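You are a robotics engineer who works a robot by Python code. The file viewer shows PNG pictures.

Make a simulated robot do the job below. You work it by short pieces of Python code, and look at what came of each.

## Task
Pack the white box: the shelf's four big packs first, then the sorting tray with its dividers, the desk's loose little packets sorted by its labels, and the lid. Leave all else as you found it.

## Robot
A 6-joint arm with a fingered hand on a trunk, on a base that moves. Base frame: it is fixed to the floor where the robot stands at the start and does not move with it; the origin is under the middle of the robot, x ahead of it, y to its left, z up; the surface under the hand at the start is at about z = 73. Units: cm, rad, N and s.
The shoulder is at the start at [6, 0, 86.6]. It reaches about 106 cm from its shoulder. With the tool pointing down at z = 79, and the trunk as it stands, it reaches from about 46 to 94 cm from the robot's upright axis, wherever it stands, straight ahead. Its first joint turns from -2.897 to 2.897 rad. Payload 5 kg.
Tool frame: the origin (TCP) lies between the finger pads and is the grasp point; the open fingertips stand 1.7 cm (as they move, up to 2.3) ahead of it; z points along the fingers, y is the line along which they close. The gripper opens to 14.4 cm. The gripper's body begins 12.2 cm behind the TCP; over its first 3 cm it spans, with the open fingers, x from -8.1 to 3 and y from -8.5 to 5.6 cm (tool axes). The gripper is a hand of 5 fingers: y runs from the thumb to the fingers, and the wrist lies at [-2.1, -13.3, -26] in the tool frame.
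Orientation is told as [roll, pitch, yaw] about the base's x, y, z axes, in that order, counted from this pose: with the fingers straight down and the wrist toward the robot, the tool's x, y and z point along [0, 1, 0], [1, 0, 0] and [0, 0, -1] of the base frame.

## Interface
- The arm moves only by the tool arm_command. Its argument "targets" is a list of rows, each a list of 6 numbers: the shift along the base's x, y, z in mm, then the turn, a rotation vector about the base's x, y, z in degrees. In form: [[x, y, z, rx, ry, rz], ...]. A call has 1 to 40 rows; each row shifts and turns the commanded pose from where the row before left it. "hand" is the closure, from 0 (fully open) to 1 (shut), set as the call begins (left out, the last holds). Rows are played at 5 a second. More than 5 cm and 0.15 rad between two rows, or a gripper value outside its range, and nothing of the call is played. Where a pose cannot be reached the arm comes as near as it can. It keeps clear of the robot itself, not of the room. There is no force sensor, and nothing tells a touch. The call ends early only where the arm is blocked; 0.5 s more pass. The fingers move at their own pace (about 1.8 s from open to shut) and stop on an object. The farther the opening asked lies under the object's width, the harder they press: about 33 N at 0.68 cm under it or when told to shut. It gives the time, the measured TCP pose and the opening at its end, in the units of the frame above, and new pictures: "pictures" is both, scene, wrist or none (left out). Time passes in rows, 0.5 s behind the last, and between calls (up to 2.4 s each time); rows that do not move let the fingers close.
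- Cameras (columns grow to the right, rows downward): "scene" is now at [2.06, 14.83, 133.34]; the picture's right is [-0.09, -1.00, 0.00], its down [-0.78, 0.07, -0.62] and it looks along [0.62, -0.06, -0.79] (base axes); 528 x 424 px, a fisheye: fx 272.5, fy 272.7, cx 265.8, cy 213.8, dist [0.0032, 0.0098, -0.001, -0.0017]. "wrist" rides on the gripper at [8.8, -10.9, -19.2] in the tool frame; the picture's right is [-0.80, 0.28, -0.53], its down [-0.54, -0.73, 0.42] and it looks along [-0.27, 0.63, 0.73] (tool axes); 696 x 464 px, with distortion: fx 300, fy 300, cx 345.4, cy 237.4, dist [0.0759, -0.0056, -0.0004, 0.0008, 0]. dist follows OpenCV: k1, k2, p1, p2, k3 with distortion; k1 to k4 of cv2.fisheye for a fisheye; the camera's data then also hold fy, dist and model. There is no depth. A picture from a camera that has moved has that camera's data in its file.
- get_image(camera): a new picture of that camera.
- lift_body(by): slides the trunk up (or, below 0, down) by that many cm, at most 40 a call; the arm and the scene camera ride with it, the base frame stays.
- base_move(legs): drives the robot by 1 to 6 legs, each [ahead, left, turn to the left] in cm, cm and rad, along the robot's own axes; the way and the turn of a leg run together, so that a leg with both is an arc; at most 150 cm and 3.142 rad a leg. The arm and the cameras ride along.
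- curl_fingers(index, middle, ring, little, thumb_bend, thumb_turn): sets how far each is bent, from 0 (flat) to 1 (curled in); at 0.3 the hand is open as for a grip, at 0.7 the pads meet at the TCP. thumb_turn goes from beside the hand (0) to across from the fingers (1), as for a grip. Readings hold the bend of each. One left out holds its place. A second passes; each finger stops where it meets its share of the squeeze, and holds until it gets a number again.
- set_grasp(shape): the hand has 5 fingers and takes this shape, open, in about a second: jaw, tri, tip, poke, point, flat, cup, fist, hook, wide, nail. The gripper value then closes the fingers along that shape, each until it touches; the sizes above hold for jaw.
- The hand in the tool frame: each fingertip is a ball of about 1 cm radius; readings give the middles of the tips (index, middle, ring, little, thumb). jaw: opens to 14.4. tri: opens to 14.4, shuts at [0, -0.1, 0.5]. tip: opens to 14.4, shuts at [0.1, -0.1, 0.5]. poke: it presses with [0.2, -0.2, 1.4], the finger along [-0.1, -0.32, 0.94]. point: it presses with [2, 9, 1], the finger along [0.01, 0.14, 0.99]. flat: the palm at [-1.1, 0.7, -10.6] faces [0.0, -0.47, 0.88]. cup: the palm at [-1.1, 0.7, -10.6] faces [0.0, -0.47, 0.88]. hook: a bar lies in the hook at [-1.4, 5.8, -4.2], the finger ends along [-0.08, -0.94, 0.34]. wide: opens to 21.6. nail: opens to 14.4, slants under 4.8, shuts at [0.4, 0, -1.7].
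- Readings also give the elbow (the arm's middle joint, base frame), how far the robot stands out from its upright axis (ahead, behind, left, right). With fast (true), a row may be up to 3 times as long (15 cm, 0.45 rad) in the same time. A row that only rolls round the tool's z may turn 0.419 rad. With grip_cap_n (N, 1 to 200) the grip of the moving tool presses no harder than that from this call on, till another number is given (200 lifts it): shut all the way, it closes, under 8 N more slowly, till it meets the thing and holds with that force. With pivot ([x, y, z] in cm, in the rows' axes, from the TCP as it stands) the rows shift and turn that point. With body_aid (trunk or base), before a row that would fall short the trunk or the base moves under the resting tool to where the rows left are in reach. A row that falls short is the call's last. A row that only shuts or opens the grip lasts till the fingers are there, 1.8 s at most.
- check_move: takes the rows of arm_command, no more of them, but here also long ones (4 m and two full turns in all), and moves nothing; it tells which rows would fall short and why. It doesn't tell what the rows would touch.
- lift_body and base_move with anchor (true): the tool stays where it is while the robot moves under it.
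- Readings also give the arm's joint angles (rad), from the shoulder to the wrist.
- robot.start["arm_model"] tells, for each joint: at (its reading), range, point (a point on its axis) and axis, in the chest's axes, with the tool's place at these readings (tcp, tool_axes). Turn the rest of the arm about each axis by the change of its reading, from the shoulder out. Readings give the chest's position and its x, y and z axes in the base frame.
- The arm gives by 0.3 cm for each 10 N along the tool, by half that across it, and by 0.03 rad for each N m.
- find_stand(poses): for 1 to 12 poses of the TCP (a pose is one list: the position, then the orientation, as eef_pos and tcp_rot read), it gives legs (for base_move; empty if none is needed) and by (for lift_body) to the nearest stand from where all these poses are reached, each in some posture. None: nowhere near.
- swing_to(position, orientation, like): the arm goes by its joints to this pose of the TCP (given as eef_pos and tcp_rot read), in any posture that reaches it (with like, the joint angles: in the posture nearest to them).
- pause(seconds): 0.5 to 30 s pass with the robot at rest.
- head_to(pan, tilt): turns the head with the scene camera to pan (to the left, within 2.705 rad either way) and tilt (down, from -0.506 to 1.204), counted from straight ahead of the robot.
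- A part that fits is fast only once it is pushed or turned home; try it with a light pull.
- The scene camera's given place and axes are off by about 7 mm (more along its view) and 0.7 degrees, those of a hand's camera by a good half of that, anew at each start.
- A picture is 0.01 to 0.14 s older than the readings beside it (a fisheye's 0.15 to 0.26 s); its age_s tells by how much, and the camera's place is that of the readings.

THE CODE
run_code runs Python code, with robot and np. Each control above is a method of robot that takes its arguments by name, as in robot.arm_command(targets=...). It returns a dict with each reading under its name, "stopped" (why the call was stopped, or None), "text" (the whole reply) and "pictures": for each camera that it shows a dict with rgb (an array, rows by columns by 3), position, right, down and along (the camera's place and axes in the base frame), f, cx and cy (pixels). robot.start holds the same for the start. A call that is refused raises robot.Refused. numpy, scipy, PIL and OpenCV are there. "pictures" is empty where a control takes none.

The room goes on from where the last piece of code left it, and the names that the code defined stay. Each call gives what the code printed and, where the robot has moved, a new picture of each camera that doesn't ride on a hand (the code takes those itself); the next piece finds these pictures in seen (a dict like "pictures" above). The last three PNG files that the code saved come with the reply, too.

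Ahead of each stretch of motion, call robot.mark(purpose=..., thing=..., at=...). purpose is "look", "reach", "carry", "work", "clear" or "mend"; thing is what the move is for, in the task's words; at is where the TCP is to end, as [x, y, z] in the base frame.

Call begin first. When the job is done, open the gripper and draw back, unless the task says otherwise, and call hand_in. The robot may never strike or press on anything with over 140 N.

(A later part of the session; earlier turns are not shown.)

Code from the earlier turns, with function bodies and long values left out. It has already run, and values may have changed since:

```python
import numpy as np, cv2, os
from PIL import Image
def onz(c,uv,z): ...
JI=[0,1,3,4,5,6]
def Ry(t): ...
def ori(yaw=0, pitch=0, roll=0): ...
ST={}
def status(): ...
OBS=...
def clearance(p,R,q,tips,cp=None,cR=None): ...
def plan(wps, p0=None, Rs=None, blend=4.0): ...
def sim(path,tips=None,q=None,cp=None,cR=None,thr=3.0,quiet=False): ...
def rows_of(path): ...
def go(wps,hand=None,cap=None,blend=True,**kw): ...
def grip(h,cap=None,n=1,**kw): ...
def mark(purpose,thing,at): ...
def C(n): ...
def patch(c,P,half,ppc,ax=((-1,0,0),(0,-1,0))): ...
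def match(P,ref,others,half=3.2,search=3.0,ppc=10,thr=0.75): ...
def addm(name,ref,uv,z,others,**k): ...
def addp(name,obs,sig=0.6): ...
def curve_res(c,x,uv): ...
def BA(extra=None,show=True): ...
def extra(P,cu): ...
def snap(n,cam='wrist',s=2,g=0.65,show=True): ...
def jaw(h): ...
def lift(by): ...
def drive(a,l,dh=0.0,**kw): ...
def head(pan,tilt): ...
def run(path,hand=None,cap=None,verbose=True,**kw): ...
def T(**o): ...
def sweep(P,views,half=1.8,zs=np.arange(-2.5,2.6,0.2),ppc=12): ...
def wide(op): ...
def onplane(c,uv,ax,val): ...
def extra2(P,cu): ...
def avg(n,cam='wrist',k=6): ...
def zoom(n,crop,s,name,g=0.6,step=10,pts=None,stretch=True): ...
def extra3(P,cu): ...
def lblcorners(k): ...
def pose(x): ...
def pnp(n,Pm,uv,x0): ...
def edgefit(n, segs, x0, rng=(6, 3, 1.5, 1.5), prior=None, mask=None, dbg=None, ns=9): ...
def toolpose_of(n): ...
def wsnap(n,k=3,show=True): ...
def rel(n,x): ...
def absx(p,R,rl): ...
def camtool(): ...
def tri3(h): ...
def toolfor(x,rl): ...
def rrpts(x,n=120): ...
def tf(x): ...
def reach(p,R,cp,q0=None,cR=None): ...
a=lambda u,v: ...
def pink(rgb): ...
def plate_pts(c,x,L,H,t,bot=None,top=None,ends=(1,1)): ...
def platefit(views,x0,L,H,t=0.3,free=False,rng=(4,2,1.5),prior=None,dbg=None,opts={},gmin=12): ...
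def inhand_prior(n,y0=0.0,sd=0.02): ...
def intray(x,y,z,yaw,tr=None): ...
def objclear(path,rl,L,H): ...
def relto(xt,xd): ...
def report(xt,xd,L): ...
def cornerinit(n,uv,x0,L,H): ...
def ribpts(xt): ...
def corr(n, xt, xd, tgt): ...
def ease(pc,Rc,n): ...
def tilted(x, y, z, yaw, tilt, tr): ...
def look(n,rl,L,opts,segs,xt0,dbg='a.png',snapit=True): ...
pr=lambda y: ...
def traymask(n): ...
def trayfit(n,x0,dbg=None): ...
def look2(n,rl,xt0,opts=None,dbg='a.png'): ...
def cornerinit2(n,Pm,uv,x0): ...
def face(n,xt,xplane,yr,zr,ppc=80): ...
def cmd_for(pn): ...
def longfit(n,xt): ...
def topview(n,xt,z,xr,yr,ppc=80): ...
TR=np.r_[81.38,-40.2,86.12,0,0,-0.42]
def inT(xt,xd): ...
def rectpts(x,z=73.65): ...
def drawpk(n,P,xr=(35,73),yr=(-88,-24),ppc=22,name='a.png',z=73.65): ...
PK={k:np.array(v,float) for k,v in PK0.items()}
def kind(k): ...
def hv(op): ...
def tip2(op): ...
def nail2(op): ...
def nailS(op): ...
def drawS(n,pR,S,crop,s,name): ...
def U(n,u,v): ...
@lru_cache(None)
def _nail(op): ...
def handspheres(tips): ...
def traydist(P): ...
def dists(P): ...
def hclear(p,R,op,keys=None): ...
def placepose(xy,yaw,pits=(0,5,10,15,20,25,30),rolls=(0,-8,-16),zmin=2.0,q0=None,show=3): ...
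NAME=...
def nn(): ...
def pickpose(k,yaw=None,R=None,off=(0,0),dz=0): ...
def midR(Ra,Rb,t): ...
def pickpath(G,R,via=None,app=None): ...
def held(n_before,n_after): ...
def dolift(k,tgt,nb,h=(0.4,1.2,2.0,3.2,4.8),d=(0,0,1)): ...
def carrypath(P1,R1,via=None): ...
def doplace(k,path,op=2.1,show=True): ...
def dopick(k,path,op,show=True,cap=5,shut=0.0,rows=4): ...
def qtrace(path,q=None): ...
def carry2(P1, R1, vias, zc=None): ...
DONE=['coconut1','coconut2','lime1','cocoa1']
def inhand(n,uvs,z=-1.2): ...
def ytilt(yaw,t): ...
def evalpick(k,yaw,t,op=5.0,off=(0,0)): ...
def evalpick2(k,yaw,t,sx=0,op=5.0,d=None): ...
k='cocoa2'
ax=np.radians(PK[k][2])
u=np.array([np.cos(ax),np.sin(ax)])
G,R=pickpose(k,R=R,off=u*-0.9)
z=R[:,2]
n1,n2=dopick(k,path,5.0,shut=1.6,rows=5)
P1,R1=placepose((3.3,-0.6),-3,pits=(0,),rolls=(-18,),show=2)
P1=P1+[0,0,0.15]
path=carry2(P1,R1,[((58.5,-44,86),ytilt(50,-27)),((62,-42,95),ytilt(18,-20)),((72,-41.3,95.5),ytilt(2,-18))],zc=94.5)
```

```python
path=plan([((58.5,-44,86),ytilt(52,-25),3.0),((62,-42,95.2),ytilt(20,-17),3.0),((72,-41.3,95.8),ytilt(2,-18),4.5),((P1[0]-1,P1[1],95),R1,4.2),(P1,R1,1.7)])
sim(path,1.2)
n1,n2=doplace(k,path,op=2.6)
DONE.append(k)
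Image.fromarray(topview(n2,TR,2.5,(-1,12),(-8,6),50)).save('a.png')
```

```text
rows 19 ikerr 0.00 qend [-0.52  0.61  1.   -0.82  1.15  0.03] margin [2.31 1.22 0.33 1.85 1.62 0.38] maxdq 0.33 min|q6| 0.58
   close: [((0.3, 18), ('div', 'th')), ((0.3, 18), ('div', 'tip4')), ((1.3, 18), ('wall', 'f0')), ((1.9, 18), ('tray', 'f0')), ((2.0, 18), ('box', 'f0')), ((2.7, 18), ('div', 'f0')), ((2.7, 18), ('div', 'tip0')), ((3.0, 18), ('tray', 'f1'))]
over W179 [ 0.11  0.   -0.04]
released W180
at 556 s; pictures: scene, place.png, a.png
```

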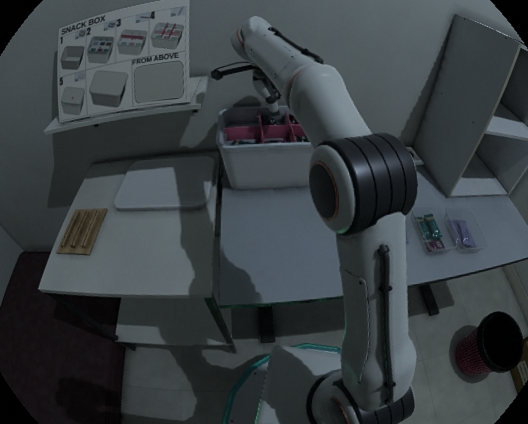

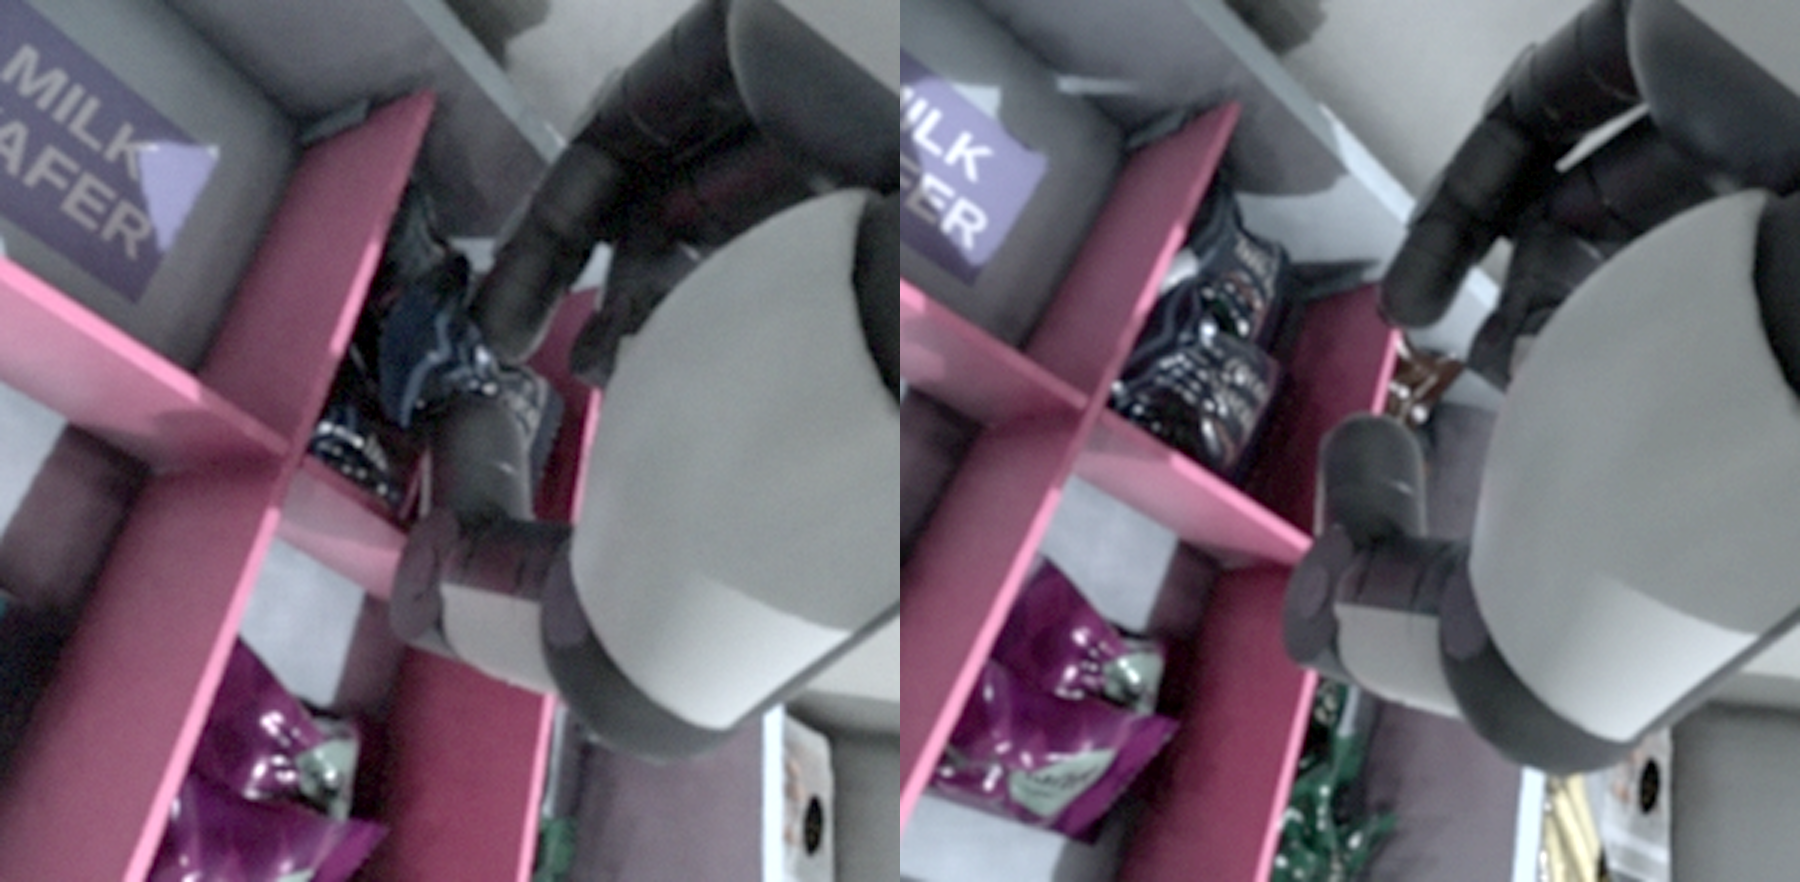

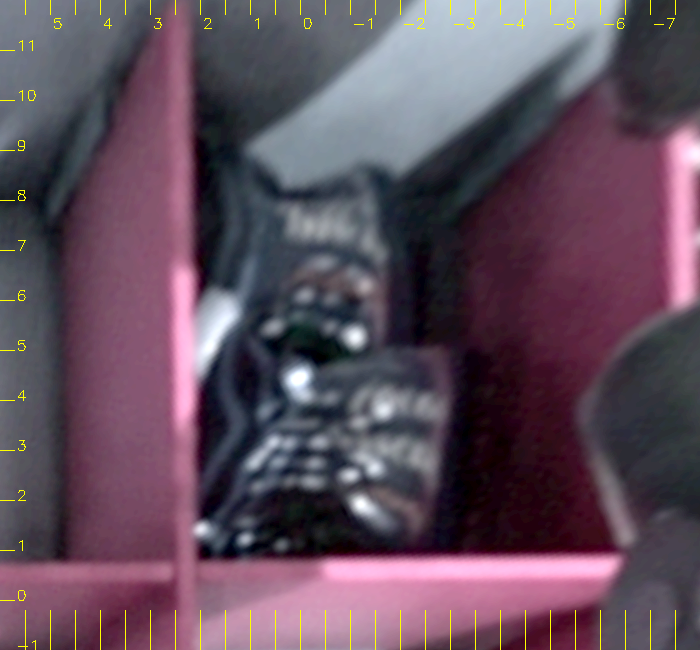

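```python
import re
s='S180'; snap(s,'scene',show=False); zoom(s,(390,195,490,270),10,'a.png')
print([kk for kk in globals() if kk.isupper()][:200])
S,N=handspheres(4.6)
for nm,sp in zip(N,S):
    if nm in('f0','th','tip0','tip4','f1'): print(nm,sp.round(1))
```

```text
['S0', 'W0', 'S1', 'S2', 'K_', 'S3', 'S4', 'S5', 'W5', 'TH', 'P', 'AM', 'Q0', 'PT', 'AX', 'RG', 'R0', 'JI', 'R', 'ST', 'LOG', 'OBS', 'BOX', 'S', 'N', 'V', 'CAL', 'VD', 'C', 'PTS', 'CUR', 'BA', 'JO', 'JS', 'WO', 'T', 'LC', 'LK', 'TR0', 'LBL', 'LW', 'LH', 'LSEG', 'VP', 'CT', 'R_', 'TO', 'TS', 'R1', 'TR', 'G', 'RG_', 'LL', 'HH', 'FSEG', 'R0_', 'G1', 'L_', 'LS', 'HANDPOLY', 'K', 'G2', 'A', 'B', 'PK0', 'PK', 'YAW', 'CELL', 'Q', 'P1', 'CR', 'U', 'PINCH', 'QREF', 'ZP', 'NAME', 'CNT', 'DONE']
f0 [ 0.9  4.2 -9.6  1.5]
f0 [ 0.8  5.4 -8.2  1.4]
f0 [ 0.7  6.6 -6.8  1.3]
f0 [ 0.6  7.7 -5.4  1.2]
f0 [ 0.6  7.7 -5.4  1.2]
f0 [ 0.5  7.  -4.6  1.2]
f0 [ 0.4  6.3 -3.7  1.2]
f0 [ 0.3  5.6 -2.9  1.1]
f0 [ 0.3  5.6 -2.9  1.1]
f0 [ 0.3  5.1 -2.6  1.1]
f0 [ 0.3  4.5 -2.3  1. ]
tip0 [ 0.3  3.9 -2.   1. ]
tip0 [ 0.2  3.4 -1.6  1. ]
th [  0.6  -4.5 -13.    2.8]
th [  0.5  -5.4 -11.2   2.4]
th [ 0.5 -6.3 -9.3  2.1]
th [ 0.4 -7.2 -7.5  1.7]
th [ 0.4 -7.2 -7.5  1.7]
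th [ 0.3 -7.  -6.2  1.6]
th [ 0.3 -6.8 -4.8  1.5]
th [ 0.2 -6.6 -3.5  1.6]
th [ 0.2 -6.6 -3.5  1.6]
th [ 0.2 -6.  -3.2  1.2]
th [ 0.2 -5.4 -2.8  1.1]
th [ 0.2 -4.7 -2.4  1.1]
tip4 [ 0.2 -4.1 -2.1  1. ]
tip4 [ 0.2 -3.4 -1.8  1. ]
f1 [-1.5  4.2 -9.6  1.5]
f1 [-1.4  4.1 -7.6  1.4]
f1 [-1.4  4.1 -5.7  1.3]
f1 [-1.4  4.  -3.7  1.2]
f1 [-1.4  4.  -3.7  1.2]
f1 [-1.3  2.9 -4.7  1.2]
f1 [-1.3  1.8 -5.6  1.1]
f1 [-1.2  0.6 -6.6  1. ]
at 556 s; pictures: a.png
```

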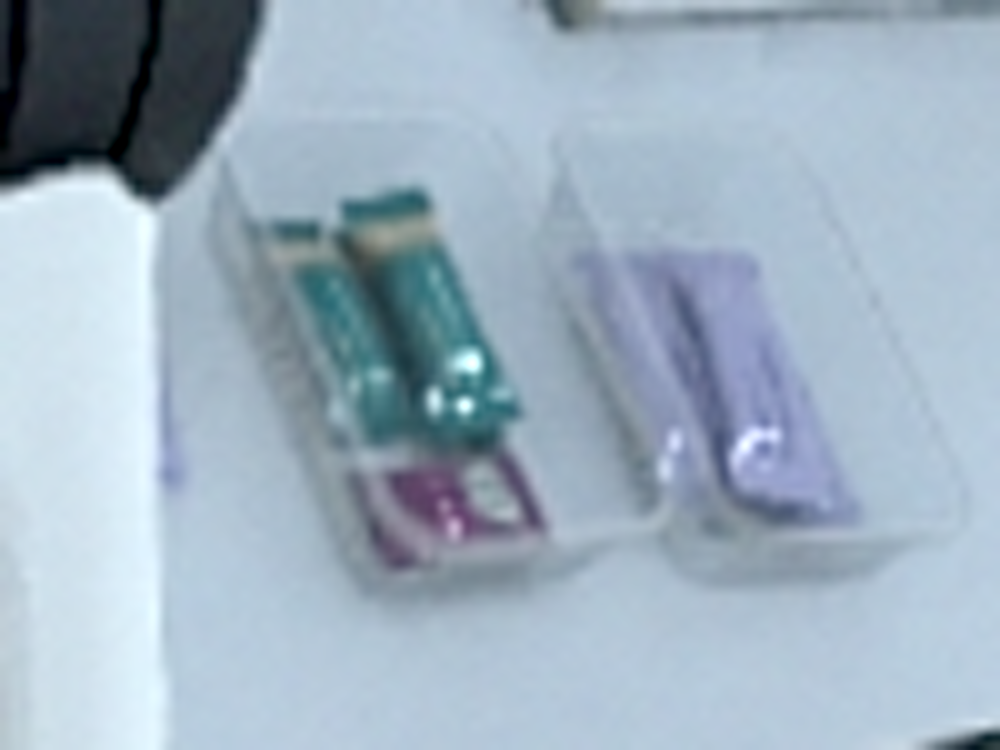

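```python
c=C('S180')
print(onz(c,np.array([(411,215.5),(426.5,254),(445,253.3)]),73.2).round(1))
for zz in (76,77,78,79): print(zz,onz(c,np.array([(412.5,208.5),(431,249.5),(457,247)]),zz).round(1).tolist())
print(OBS['tub1'] if 'tub1' in OBS else OBS.keys())
im1=zoom('W170',(380,330,600,464),5,None); im2=zoom('W142',(380,330,600,464),5,None)
Image.fromarray(np.vstack([im1,im2])).save('a.png')
```

```text
[[ 56.8 -83.2  73.2]
 [ 42.1 -82.2  73.2]
 [ 41.3 -89.2  73.2]]
76 [[57.4, -82.8, 76.0], [41.8, -82.1, 76.0], [41.3, -92.4, 76.0]]
77 [[56.5, -81.9, 77.0], [41.3, -81.2, 77.0], [40.7, -91.3, 77.0]]
78 [[55.7, -81.0, 78.0], [40.7, -80.4, 78.0], [40.2, -90.3, 78.0]]
79 [[54.9, -80.1, 79.0], [40.2, -79.5, 79.0], [39.6, -89.2, 79.0]]
((39, 55.0), (-105.3, -79), (73, 77.8))
at 556 s; pictures: a.png
```

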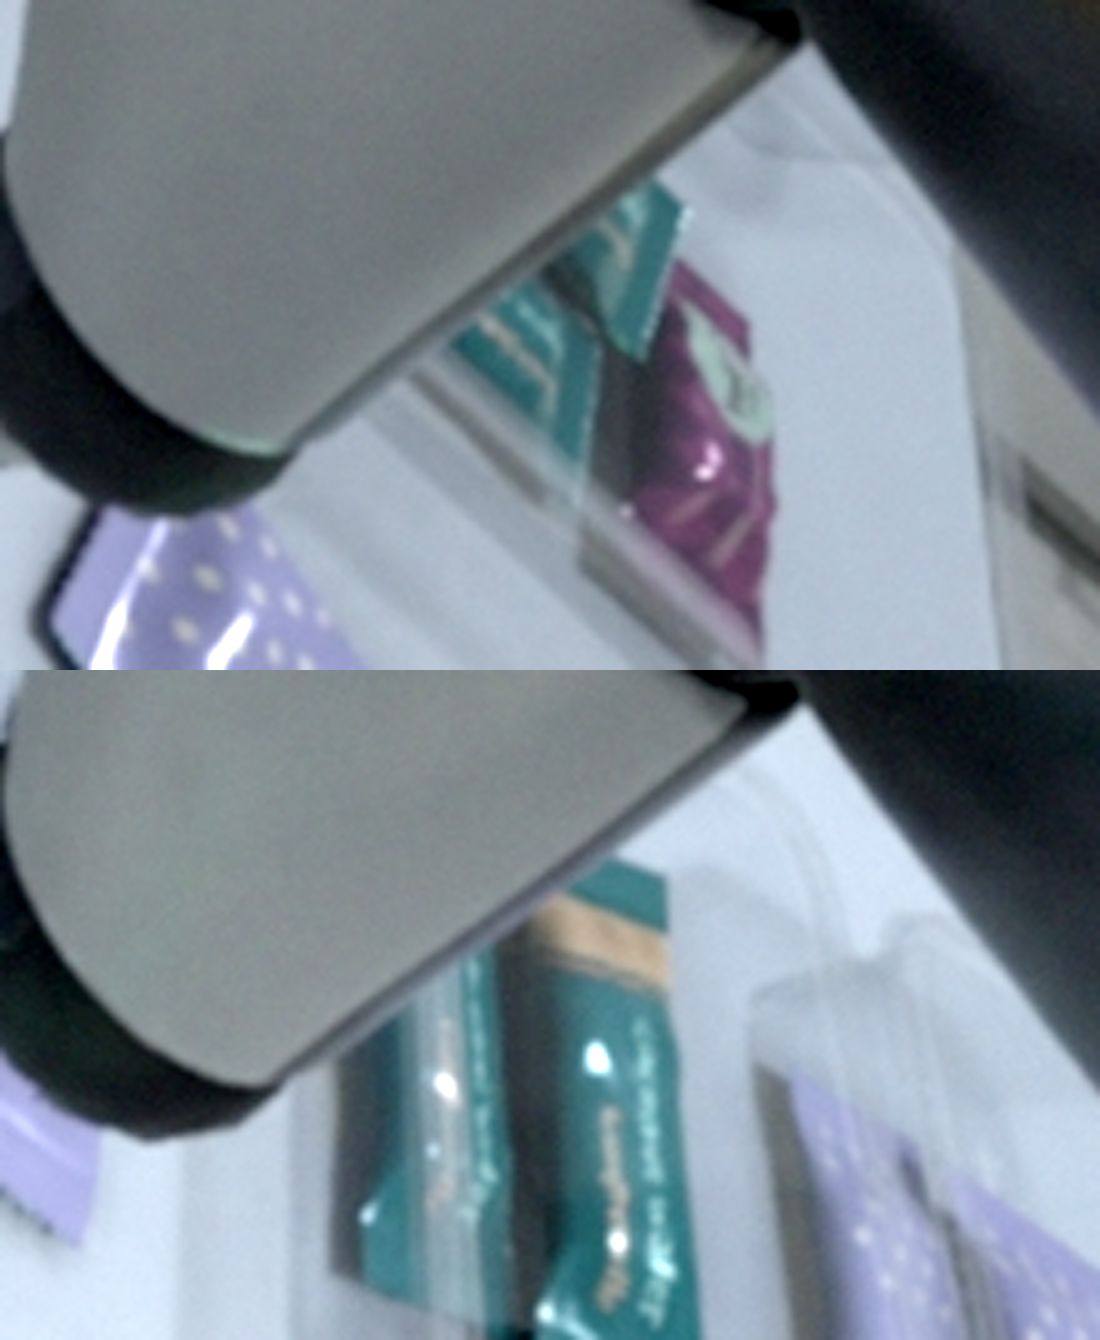

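```python
OBS['tub1']=((40,57.5),(-105.3,-80.7),(73,77.6))
k='milk'
for yaw in (-101,-90,-75):
  for rol in (0,-12,-20,-28):
    R=ori(yaw,0,rol); S,N=handspheres(0.2); tp=S[[i for i,nm in enumerate(N) if nm in('tip0','tip4')]]
    # lowest tip 0.7 over the desk, tips' middle over the packet
    w=tp[:,:3]@R.T; mid=(w[1]+w[3])/2
    p=np.array([51.5-mid[0],-76.4-mid[1],73.2+0.7+1.0-w[:,2].min()])
    q,e=reach(p,R,ST['cp'],np.array([0.04,0.47,0,1.63,-1.04,0.99,1.27]))
    print(yaw,rol,p.round(1),(p+w)[[1,3]].round(1).tolist(),{kk:round(v,1) for kk,v in hclear(p,R,0.2,('tub1','desk')).items()},q[JI].round(2),round(e,2))
for dl in (5,5.5,6,6.5):
    G,R=pickpose('milk',yaw=-101,off=(0,dl)); print(dl,hclear(G,R,4.6,('tub1',)))
for yw in (0,-10,10):
    P1,R1=placepose((3.0,8.7),yw,pits=(0,5,10),rolls=(0,8,16),show=2)
```

```text
-101 0 [ 51.3 -76.4  73.2] [[51.3, -77.6, 74.9], [51.7, -75.2, 75.0]] {'desk': 0.8, 'tub1': -1.3} [ 0.01  0.17  2.03 -1.11  1.2   1.59] 0.0
-101 -12 [ 51.3 -76.8  73.4] [[51.3, -77.6, 75.3], [51.7, -75.2, 74.9]] {'desk': 0.8, 'tub1': -0.6} [-0.09  0.19  2.1  -1.37  1.29  1.83] 0.0
-101 -20 [ 51.3 -77.   73.7] [[51.3, -77.5, 75.6], [51.7, -75.3, 74.9]] {'desk': 0.8, 'tub1': 0.2} [-0.16  0.23  2.13 -1.53  1.39  1.95] 0.0
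-101 -28 [ 51.3 -77.2  73.9] [[51.3, -77.5, 75.9], [51.7, -75.3, 74.9]] {'desk': 0.3, 'tub1': 0.8} [-0.21  0.28  2.15 -1.68  1.51  2.05] 0.0
-90 0 [ 51.3 -76.4  73.2] [[51.5, -77.6, 74.9], [51.5, -75.2, 75.0]] {'desk': 0.8, 'tub1': -1.4} [ 0.03  0.11  2.11 -1.11  1.03  1.51] 0.0
-90 -12 [ 51.3 -76.8  73.4] [[51.5, -77.6, 75.3], [51.5, -75.2, 74.9]] {'desk': 0.8, 'tub1': -0.6} [-0.08  0.13  2.17 -1.41  1.15  1.77] 0.0
-90 -20 [ 51.3 -77.   73.7] [[51.5, -77.5, 75.6], [51.5, -75.3, 74.9]] {'desk': 0.8, 'tub1': 0.2} [-0.14  0.17  2.21 -1.58  1.26  1.89] 0.0
-90 -28 [ 51.3 -77.2  73.9] [[51.5, -77.5, 75.9], [51.5, -75.3, 74.9]] {'desk': 0.3, 'tub1': 0.7} [-0.2   0.22  2.23 -1.74  1.4   1.99] 0.0
-75 0 [ 51.3 -76.5  73.2] [[51.8, -77.6, 74.9], [51.2, -75.2, 75.0]] {'desk': 0.8, 'tub1': -1.2} [ 0.08  0.04  2.19 -1.07  0.8   1.36] 0.0
-75 -12 [ 51.3 -76.9  73.5] [[51.8, -77.5, 75.3], [51.2, -75.3, 74.9]] {'desk': 0.8, 'tub1': -0.6} [-0.03  0.05  2.26 -1.45  0.93  1.67] 0.0
-75 -20 [ 51.3 -77.1  73.7] [[51.8, -77.5, 75.6], [51.2, -75.3, 74.9]] {'desk': 0.8, 'tub1': 0.2} [-0.1   0.09  2.3  -1.66  1.07  1.81] 0.0
-75 -28 [ 51.3 -77.3  73.9] [[51.8, -77.4, 75.9], [51.2, -75.4, 74.9]] {'desk': 0.3, 'tub1': 0.8} [-0.17  0.14  2.32 -1.83  1.23  1.9 ] 0.0
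5 {'tub1': 0.3297047628243184}
5.5 {'tub1': 0.828416154797516}
6 {'tub1': 1.3276268712435373}
6.5 {'tub1': 1.827093898825677}
   place z 5.3 pitch 0 roll 8 wall 1.3 ledge 4.2 q6 1.00
   place z 5.3 pitch 0 roll 16 wall 1.3 ledge 6.9 q6 0.94
   place z 5.3 pitch 0 roll 8 wall 1.3 ledge 2.5 q6 1.07
   place z 5.2 pitch 0 roll 16 wall 1.3 ledge 5.2 q6 0.99
   place z 5.2 pitch 0 roll 0 wall 1.4 ledge 4.0 q6 1.05
   place z 5.3 pitch 0 roll 8 wall 1.4 ledge 6.4 q6 0.99
at 556 s; pictures: none, as the robot has not moved
```

```python
def dragpose(yaw,pit,rol,op=0.2,h=0.7,c=(51.5,-76.4)):
    R=ori(yaw,pit,rol); S,N=handspheres(op); tp=S[[i for i,nm in enumerate(N) if nm in('tip0','tip4')]]
    w=tp[:,:3]@R.T; mid=(w[1]+w[3])/2
    p=np.array([c[0]-mid[0],c[1]-mid[1],73.2+h+1.0-w[:,2].min()]); return p,R,(p+w)[[1,3]]
for yaw,t in ((-11,0),(-11,-15),(-11,-25),(-30,-15),(-30,-25),(-45,-15),(-45,-25),(-45,-35),(10,0),(10,-15),(25,-15)):
    R=ytilt(yaw,t); S,N=handspheres(0.2); tp=S[[i for i,nm in enumerate(N) if nm in('tip0','tip4')]]
    w=tp[:,:3]@R.T; mid=(w[1]+w[3])/2; p=np.array([51.5-mid[0],-76.4-mid[1],73.2+0.7+1.0-w[:,2].min()])
    q,e=reach(p,R,ST['cp'],np.array([0.04,0.47,0,1.63,-1.04,0.99,1.27]) if yaw<-20 else np.array([0.26,-0.02,0,2.29,0.66,0.43,-1.19]))
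    print(yaw,t,p.round(1),{kk:round(v,1) for kk,v in hclear(p,R,0.2,('tub1','desk')).items()},q[JI].round(2),round(e,2))
```

```text
-11 0 [ 51.5 -76.6  73.2] {'desk': 0.8, 'tub1': -1.4} [ 0.44  0.03  2.2   0.65  0.53 -1.31] 0.0
-11 -15 [ 51.4 -77.1  73.4] {'desk': 0.8, 'tub1': -0.2} [ 0.29 -0.04  2.29  0.13  0.24 -0.71] 0.0
-11 -25 [ 51.4 -77.3  73.5] {'desk': 0.8, 'tub1': 0.6} [ 0.19 -0.06  2.34 -1.    0.22  0.39] 0.0
-30 -15 [ 51.2 -77.   73.4] {'desk': 0.8, 'tub1': -0.4} [ 0.17 -0.03  2.27 -0.9   0.4   0.56] 0.0
-30 -25 [ 51.1 -77.2  73.5] {'desk': 0.8, 'tub1': 0.2} [ 0.06  0.    2.27 -1.28  0.58  0.8 ] 0.0
-45 -15 [ 51.1 -76.9  73.4] {'desk': 0.8, 'tub1': -0.5} [ 0.09  0.02  2.22 -1.11  0.65  0.89] 0.0
-45 -25 [ 50.9 -77.1  73.5] {'desk': 0.8, 'tub1': -0.2} [-0.    0.08  2.18 -1.29  0.85  0.9 ] 0.0
-45 -35 [ 50.7 -77.3  73.7] {'desk': 0.8, 'tub1': 0.1} [-0.08  0.16  2.13 -1.43  1.05  0.87] 0.0
10 0 [ 51.6 -76.6  73.2] {'desk': 0.8, 'tub1': -0.2} [ 0.51  0.13  2.08  0.63  0.84 -1.8 ] 0.0
10 -15 [ 51.7 -77.   73.4] {'desk': 0.8, 'tub1': 0.7} [ 0.42  0.    2.24  0.77  0.51 -1.84] 0.0
25 -15 [ 51.8 -77.   73.4] {'desk': 0.8, 'tub1': 1.3} [ 0.49  0.07  2.17  0.74  0.76 -2.2 ] 0.0
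at 556 s; pictures: none, as the robot has not moved
```

```python
R=ytilt(25,-15); S,N=handspheres(0.2); tp=S[[i for i,nm in enumerate(N) if nm in('tip0','tip4')]]
w=tp[:,:3]@R.T; mid=(w[1]+w[3])/2; G=np.array([50.8-mid[0],-76.3-mid[1],73.2+0.85+1.0-w[:,2].min()]); print(G,(G+w)[[1,3]])
path=plan([((72,-48,95.5),ytilt(3,-14),4.5),((61,-61,92),ytilt(14,-12),4.5),(G+[0.3,1.8,6],R,4.2),(G+[0,0.3,1.5],R,2.0),(G,R,0.65)])
sim(path,0.2); qtrace(path)
G2=G+[-0.3,6.5,0]; R2=ytilt(20,-12)
path2=plan([(G2,R2,1.1)],p0=G,Rs=R); q=sim(path,0.2,quiet=True); sim(path2,0.2,q=q)
```

```text
[ 51.12 -76.87  73.52] [[ 51.88 -75.78  75.05]
 [ 49.72 -76.82  75.16]]
rows 19 ikerr 0.00 qend [ 0.5   0.05  2.18  0.74  0.77 -2.21] margin [2.34 1.32 0.38 2.03 1.61 0.8 ] maxdq 0.22 min|q6| 0.77
   close: [((1.0, 18), ('desk', 'tip0')), ((1.1, 18), ('desk', 'tip4')), ((1.4, 18), ('tub1', 'th')), ((1.5, 18), ('desk', 'f0')), ((1.7, 18), ('desk', 'th')), ((1.8, 18), ('tub1', 'f2')), ((1.9, 18), ('tub1', 'f3')), ((2.7, 18), ('tub1', 'tip4')), ((2.9, 5), ('box', 'tip0')), ((3.0, 5), ('box', 'f0'))]
0 [ 82.2 -42.3  94.6] [-0.51  0.51  1.03 -0.81  1.21 -0.04] 0.0
1 [ 79.3 -43.9  94.9] [-0.48  0.4   1.2  -0.74  1.14 -0.06] 0.0
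2 [ 75.5 -46.   95.2] [-0.44  0.26  1.37 -0.66  1.06 -0.1 ] 0.0
3 [ 72.  -48.5  95.2] [-0.38  0.14  1.51 -0.55  0.99 -0.19] 0.0
4 [ 69.1 -51.5  94.6] [-0.31  0.05  1.64 -0.43  0.92 -0.32] 0.0
5 [ 66.3 -54.7  93.7] [-0.21 -0.02  1.74 -0.28  0.87 -0.51] 0.0
6 [ 63.6 -57.9  92.8] [-0.11 -0.09  1.83 -0.13  0.85 -0.72] 0.0
7 [ 61.1 -61.   91.5] [-0.01 -0.13  1.9   0.02  0.84 -0.95] 0.0
8 [ 59.1 -63.9  89.5] [ 0.09 -0.15  1.97  0.15  0.83 -1.15] 0.0
9 [ 57.2 -66.6  87.1] [ 0.18 -0.15  2.03  0.27  0.81 -1.36] 0.0
10 [ 55.4 -69.3  84.7] [ 0.27 -0.14  2.08  0.39  0.81 -1.57] 0.0
11 [ 53.5 -72.   82.3] [ 0.36 -0.11  2.12  0.48  0.83 -1.78] 0.0
12 [ 52.  -74.3  80. ] [ 0.43 -0.07  2.14  0.56  0.84 -1.96] 0.0
13 [ 51.3 -75.6  78. ] [ 0.47 -0.04  2.15  0.61  0.83 -2.06] 0.0
14 [ 51.2 -76.2  76.2] [ 0.48 -0.    2.17  0.66  0.81 -2.12] 0.0
15 [ 51.1 -76.6  74.9] [ 0.49  0.02  2.17  0.7   0.79 -2.16] 0.0
16 [ 51.1 -76.7  74.2] [ 0.5   0.04  2.18  0.72  0.78 -2.18] 0.0
17 [ 51.1 -76.8  73.7] [ 0.5   0.05  2.18  0.73  0.77 -2.2 ] 0.0
18 [ 51.1 -76.9  73.5] [ 0.5   0.05  2.18  0.74  0.77 -2.21] 0.0
rows 8 ikerr 0.00 qend [ 0.37 -0.07  2.3   0.74  0.65 -1.95] margin [2.36 1.4  0.26 2.11 2.09 0.8 ] maxdq 0.04 min|q6| 0.65
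   close: [((1.0, 7), ('desk', 'tip0')), ((1.1, 7), ('desk', 'tip4')), ((1.5, 0), ('desk', 'f0')), ((1.7, 0), ('tub1', 'th')), ((1.7, 7), ('desk', 'th')), ((2.0, 0), ('tub1', 'f3')), ((2.1, 0), ('tub1', 'f2')), ((3.0, 0), ('tub1', 'tip4'))]
at 556 s; pictures: none, as the robot has not moved
```

```python
mark('reach',NAME['milk'],G)
run(path,hand=hv(0.5),cap=5,verbose=False); n=nn(); wsnap(n,k=1); print(n); status()
```

```text
W181
t 560.6 stopped None | cmd [ 51.12 -76.87  73.52] meas-cmd [0.23 0.01 0.05] fk-cmd [ 0.2  -0.04 -0.03] rot err deg [-0.01 -0.13  0.02]
  open 0.39 nail bend [0.74, 0.93, 0.95, 0.96, 0.55, 1.0] tips [[0.4, 1.3, -1.51], [-1.19, -0.53, -6.73], [-3.53, -0.9, -7.97], [-5.14, -1.08, -8.78], [0.29, -1.31, -1.74]]
  q [0.49, 0.051, 0.0, 2.182, 0.747, 0.763, -2.203] chest [  2.67 -48.16  86.12] head 0.001
at 561 s; pictures: scene, W181.png
```

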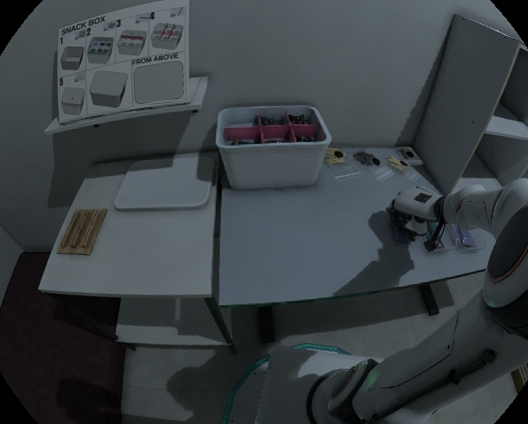

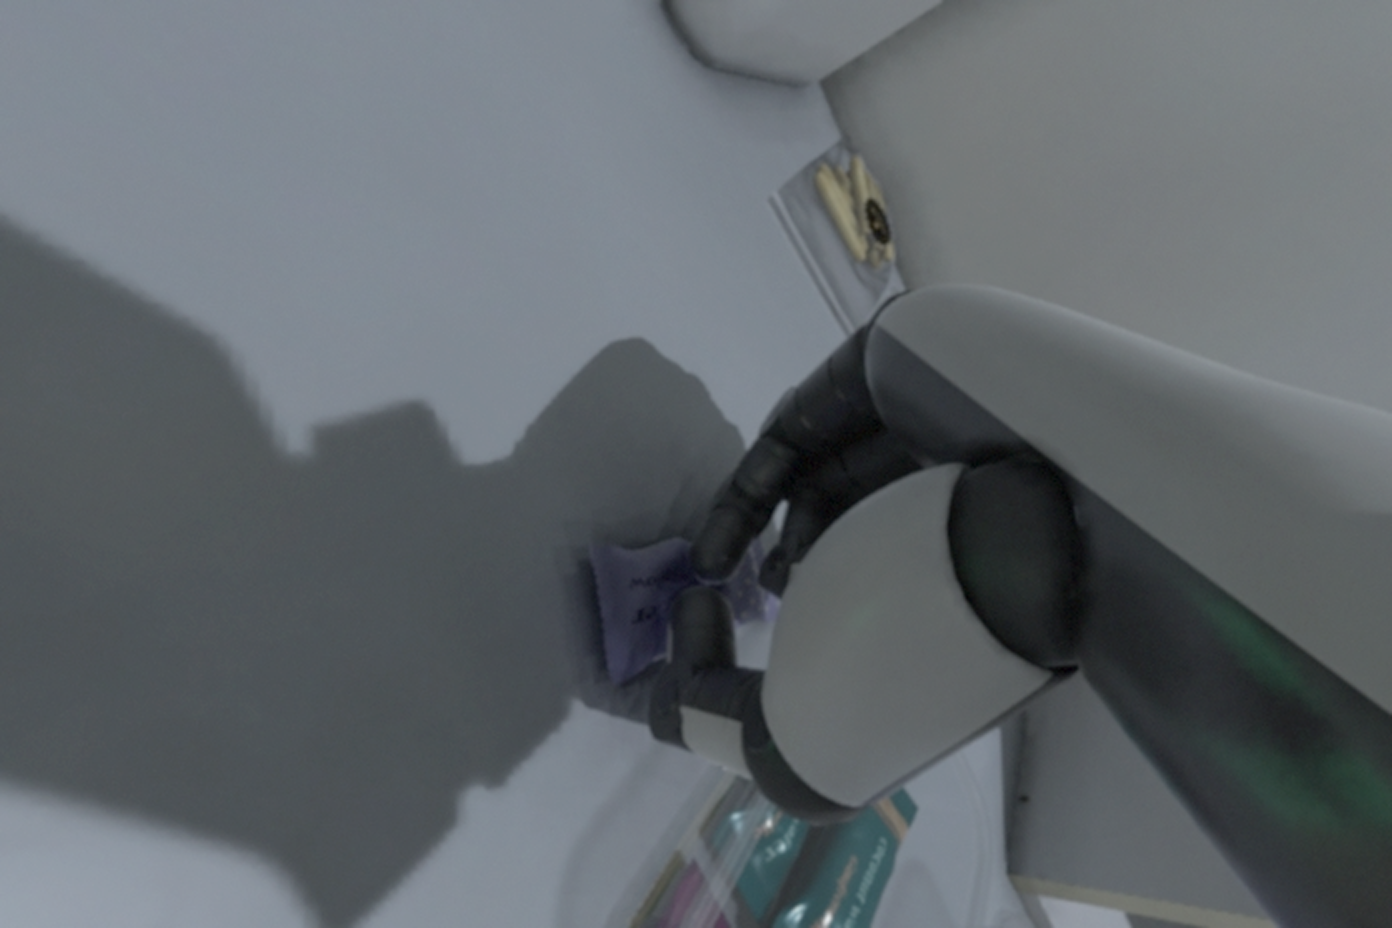

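```python
G2=G+[0,6.8,0]; R2=ytilt(8,-10)
path2=plan([(G+[0,3,0],ytilt(22,-14),1.1),(G2,R2,1.1)]); sim(path2,0.4)
mark('work',NAME['milk'],G2)
run(path2,verbose=False); n=nn(); wsnap(n,k=1); print(n); status()
drawpk(n,{'milk':PK['milk']},xr=(40,62),yr=(-84,-60),ppc=35,z=73.9)
```

```text
rows 11 ikerr 0.00 qend [ 0.3  -0.1   2.33  0.68  0.49 -1.58] margin [2.37 1.37 0.23 2.11 2.1  0.8 ] maxdq 0.09 min|q6| 0.49
   close: [((1.0, 8), ('desk', 'tip0')), ((1.1, 7), ('desk', 'tip4')), ((1.5, 0), ('desk', 'f0')), ((1.7, 0), ('tub1', 'th')), ((1.7, 7), ('desk', 'th')), ((2.0, 0), ('tub1', 'f3')), ((2.1, 0), ('tub1', 'f2')), ((2.9, 0), ('tub1', 'tip4'))]
W182
t 563.7 stopped None | cmd [ 51.12 -70.07  73.52] meas-cmd [ 0.13 -0.05  0.04] fk-cmd [ 0.22 -0.1  -0.06] rot err deg [ 0.02 -0.34  0.29]
  open 0.22 nail bend [0.74, 0.94, 0.96, 0.97, 0.55, 1.0] tips [[0.56, 1.11, -1.57], [-1.2, -0.64, -6.93], [-3.55, -1.07, -8.09], [-5.18, -1.05, -8.98], [0.26, -1.17, -1.76]]
  q [0.307, -0.089, 0.0, 2.328, 0.707, 0.496, -1.613] chest [  2.66 -48.15  86.12] head 0.001
at 564 s; pictures: scene, W182.png, a.png
```

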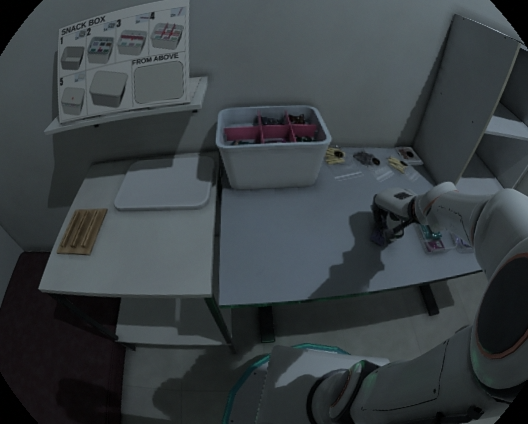

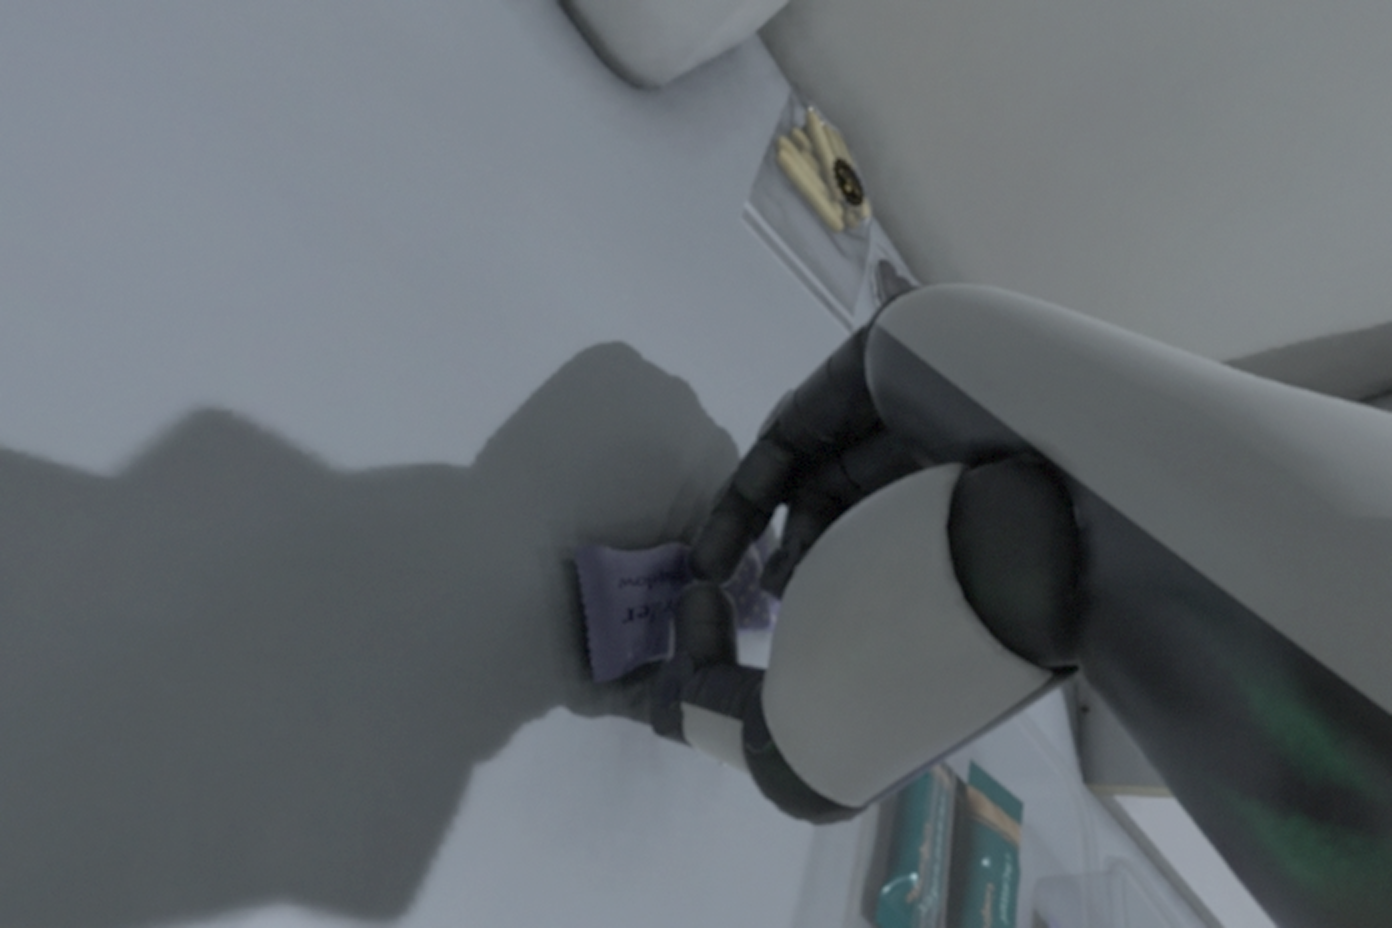

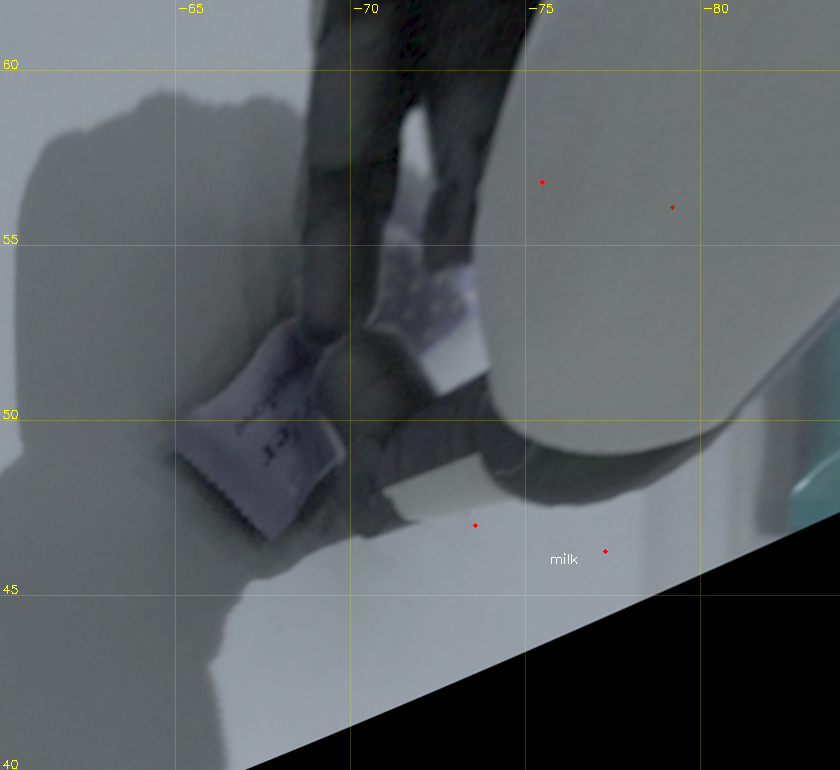

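```python
PK['milk']=np.array([51.6,-69.8,-45,10,3.9]); G,R=pickpose('milk',yaw=45)
mark('reach',NAME['milk'],G)
p0=ST['pc'].copy()
pa=[(p0+[0,0,0.6],ST['Rc']),(p0+[0,0,1.3],ST['Rc'])]
pb=plan([(G+[0,0,3.6],R,3.5)],p0=p0+[0,0,1.3]); sim(pa+pb,4.7)
run(pa,verbose=False); run(pb,hand=hv(4.8),cap=12,verbose=False); n=nn(); wsnap(n,k=1,show=False); print(n); status()
drawpk(n,{'milk':PK['milk']},xr=(40,62),yr=(-84,-60),ppc=35,z=73.9)
```

```text
rows 9 ikerr 0.00 qend [ 0.43  0.18  1.95  0.38  1.29 -2.24] margin [2.43 1.35 0.24 2.16 1.57 0.76] maxdq 0.15 min|q6| 0.50
   close: [((1.6, 0), ('desk', 'tip0')), ((1.7, 0), ('desk', 'tip4')), ((2.2, 0), ('desk', 'f0')), ((2.3, 0), ('desk', 'th'))]
W183
t 566.8 stopped None | cmd [ 51.78 -69.91  75.93] meas-cmd [ 0.11  0.08 -0.13] fk-cmd [ 0.12 -0.12 -0.13] rot err deg [ 0.28 -0.2   0.25]
  open 4.5 nail bend [0.67, 0.93, 0.95, 0.96, 0.48, 1.0] tips [[0.26, 3.4, -1.59], [-1.32, -0.49, -6.68], [-3.64, -0.97, -7.98], [-5.23, -1.22, -8.78], [0.22, -3.6, -1.79]]
  q [0.431, 0.185, 0.0, 1.944, 0.384, 1.295, -2.251] chest [  2.7  -48.18  86.12] head 0.001
at 567 s; pictures: scene, a.png
```

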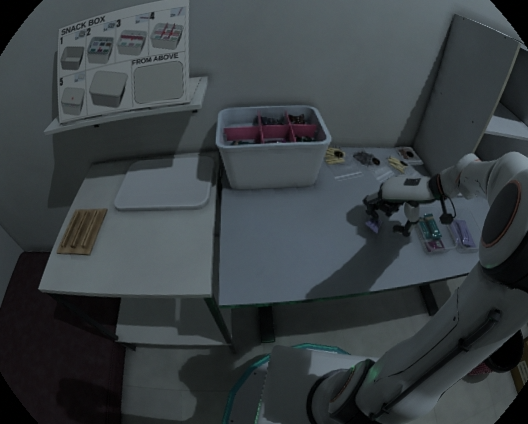

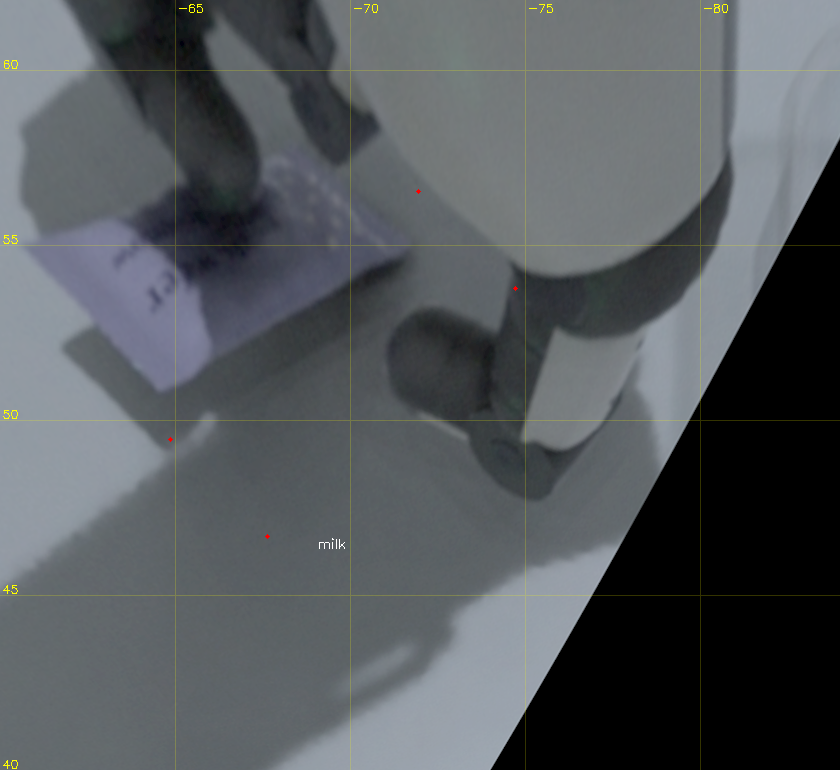

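```python
n=nn(); wsnap(n,k=3,show=False); zoom(n,(230,170,450,380),5,'a.png')
s='S'+n[1:]; snap(s,'scene',show=False); zoom(s,(345,180,445,260),10,'b.png'); print(n)
```

```text
W184
at 571 s; pictures: a.png, b.png
```

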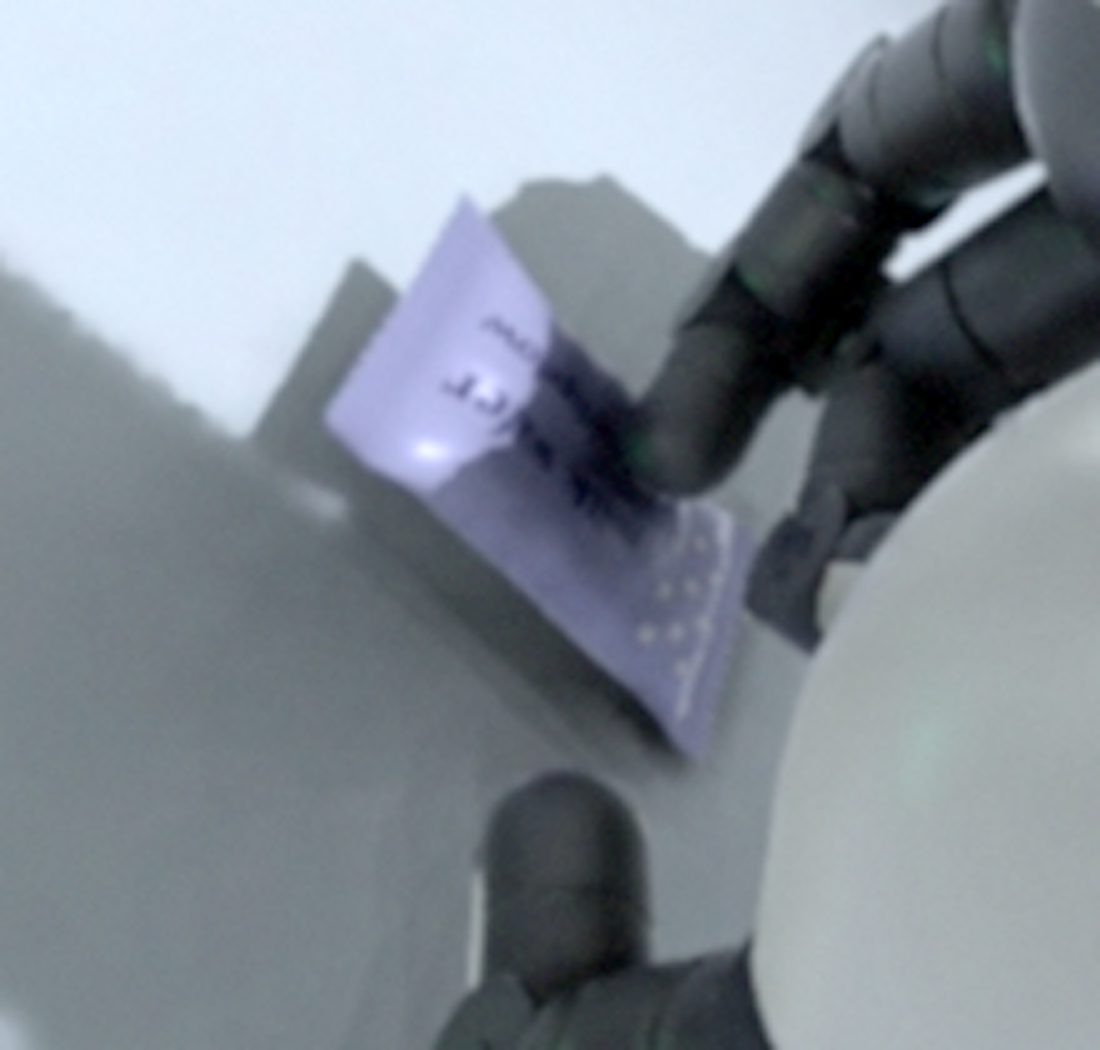

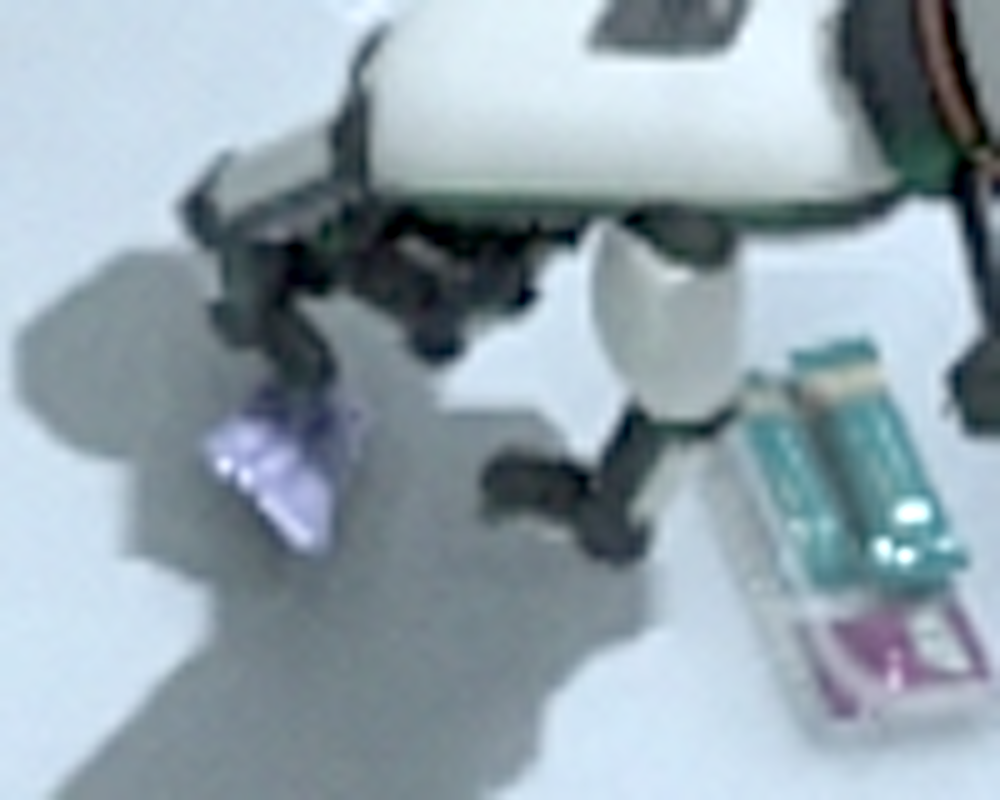

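```python
mark('mend',NAME['milk'],ST['pc']+[0,0,1.2])
p0,R=ST['pc'].copy(),ST['Rc']
run([(p0+[0,0,z],R) for z in (0.3,0.7,1.0,1.2)],hand=hv(9.0),cap=12,verbose=False); status()
n=nn(); wsnap(n,k=2,show=False); zoom(n,(230,150,450,380),5,'a.png')
s='S'+n[1:]; snap(s,'scene',show=False); zoom(s,(345,180,445,260),10,'b.png'); print(n)
```

```text
t 572.0 stopped None | cmd [ 51.78 -69.91  77.13] meas-cmd [ 0.22 -0.07 -0.15] fk-cmd [ 0.19 -0.16 -0.1 ] rot err deg [ 0.2  -0.2   0.08]
  open 8.9 nail bend [0.45, 0.93, 0.95, 0.96, 0.45, 0.99] tips [[-0.01, 5.49, 0.5], [-1.32, -0.49, -6.68], [-3.64, -0.97, -7.98], [-5.23, -1.22, -8.78], [0.09, -5.59, 0.32]]
  q [0.431, 0.171, 0.0, 1.929, 0.367, 1.319, -2.236] chest [  2.69 -48.17  86.12] head 0.001
W185
at 572 s; pictures: scene, a.png, b.png
```

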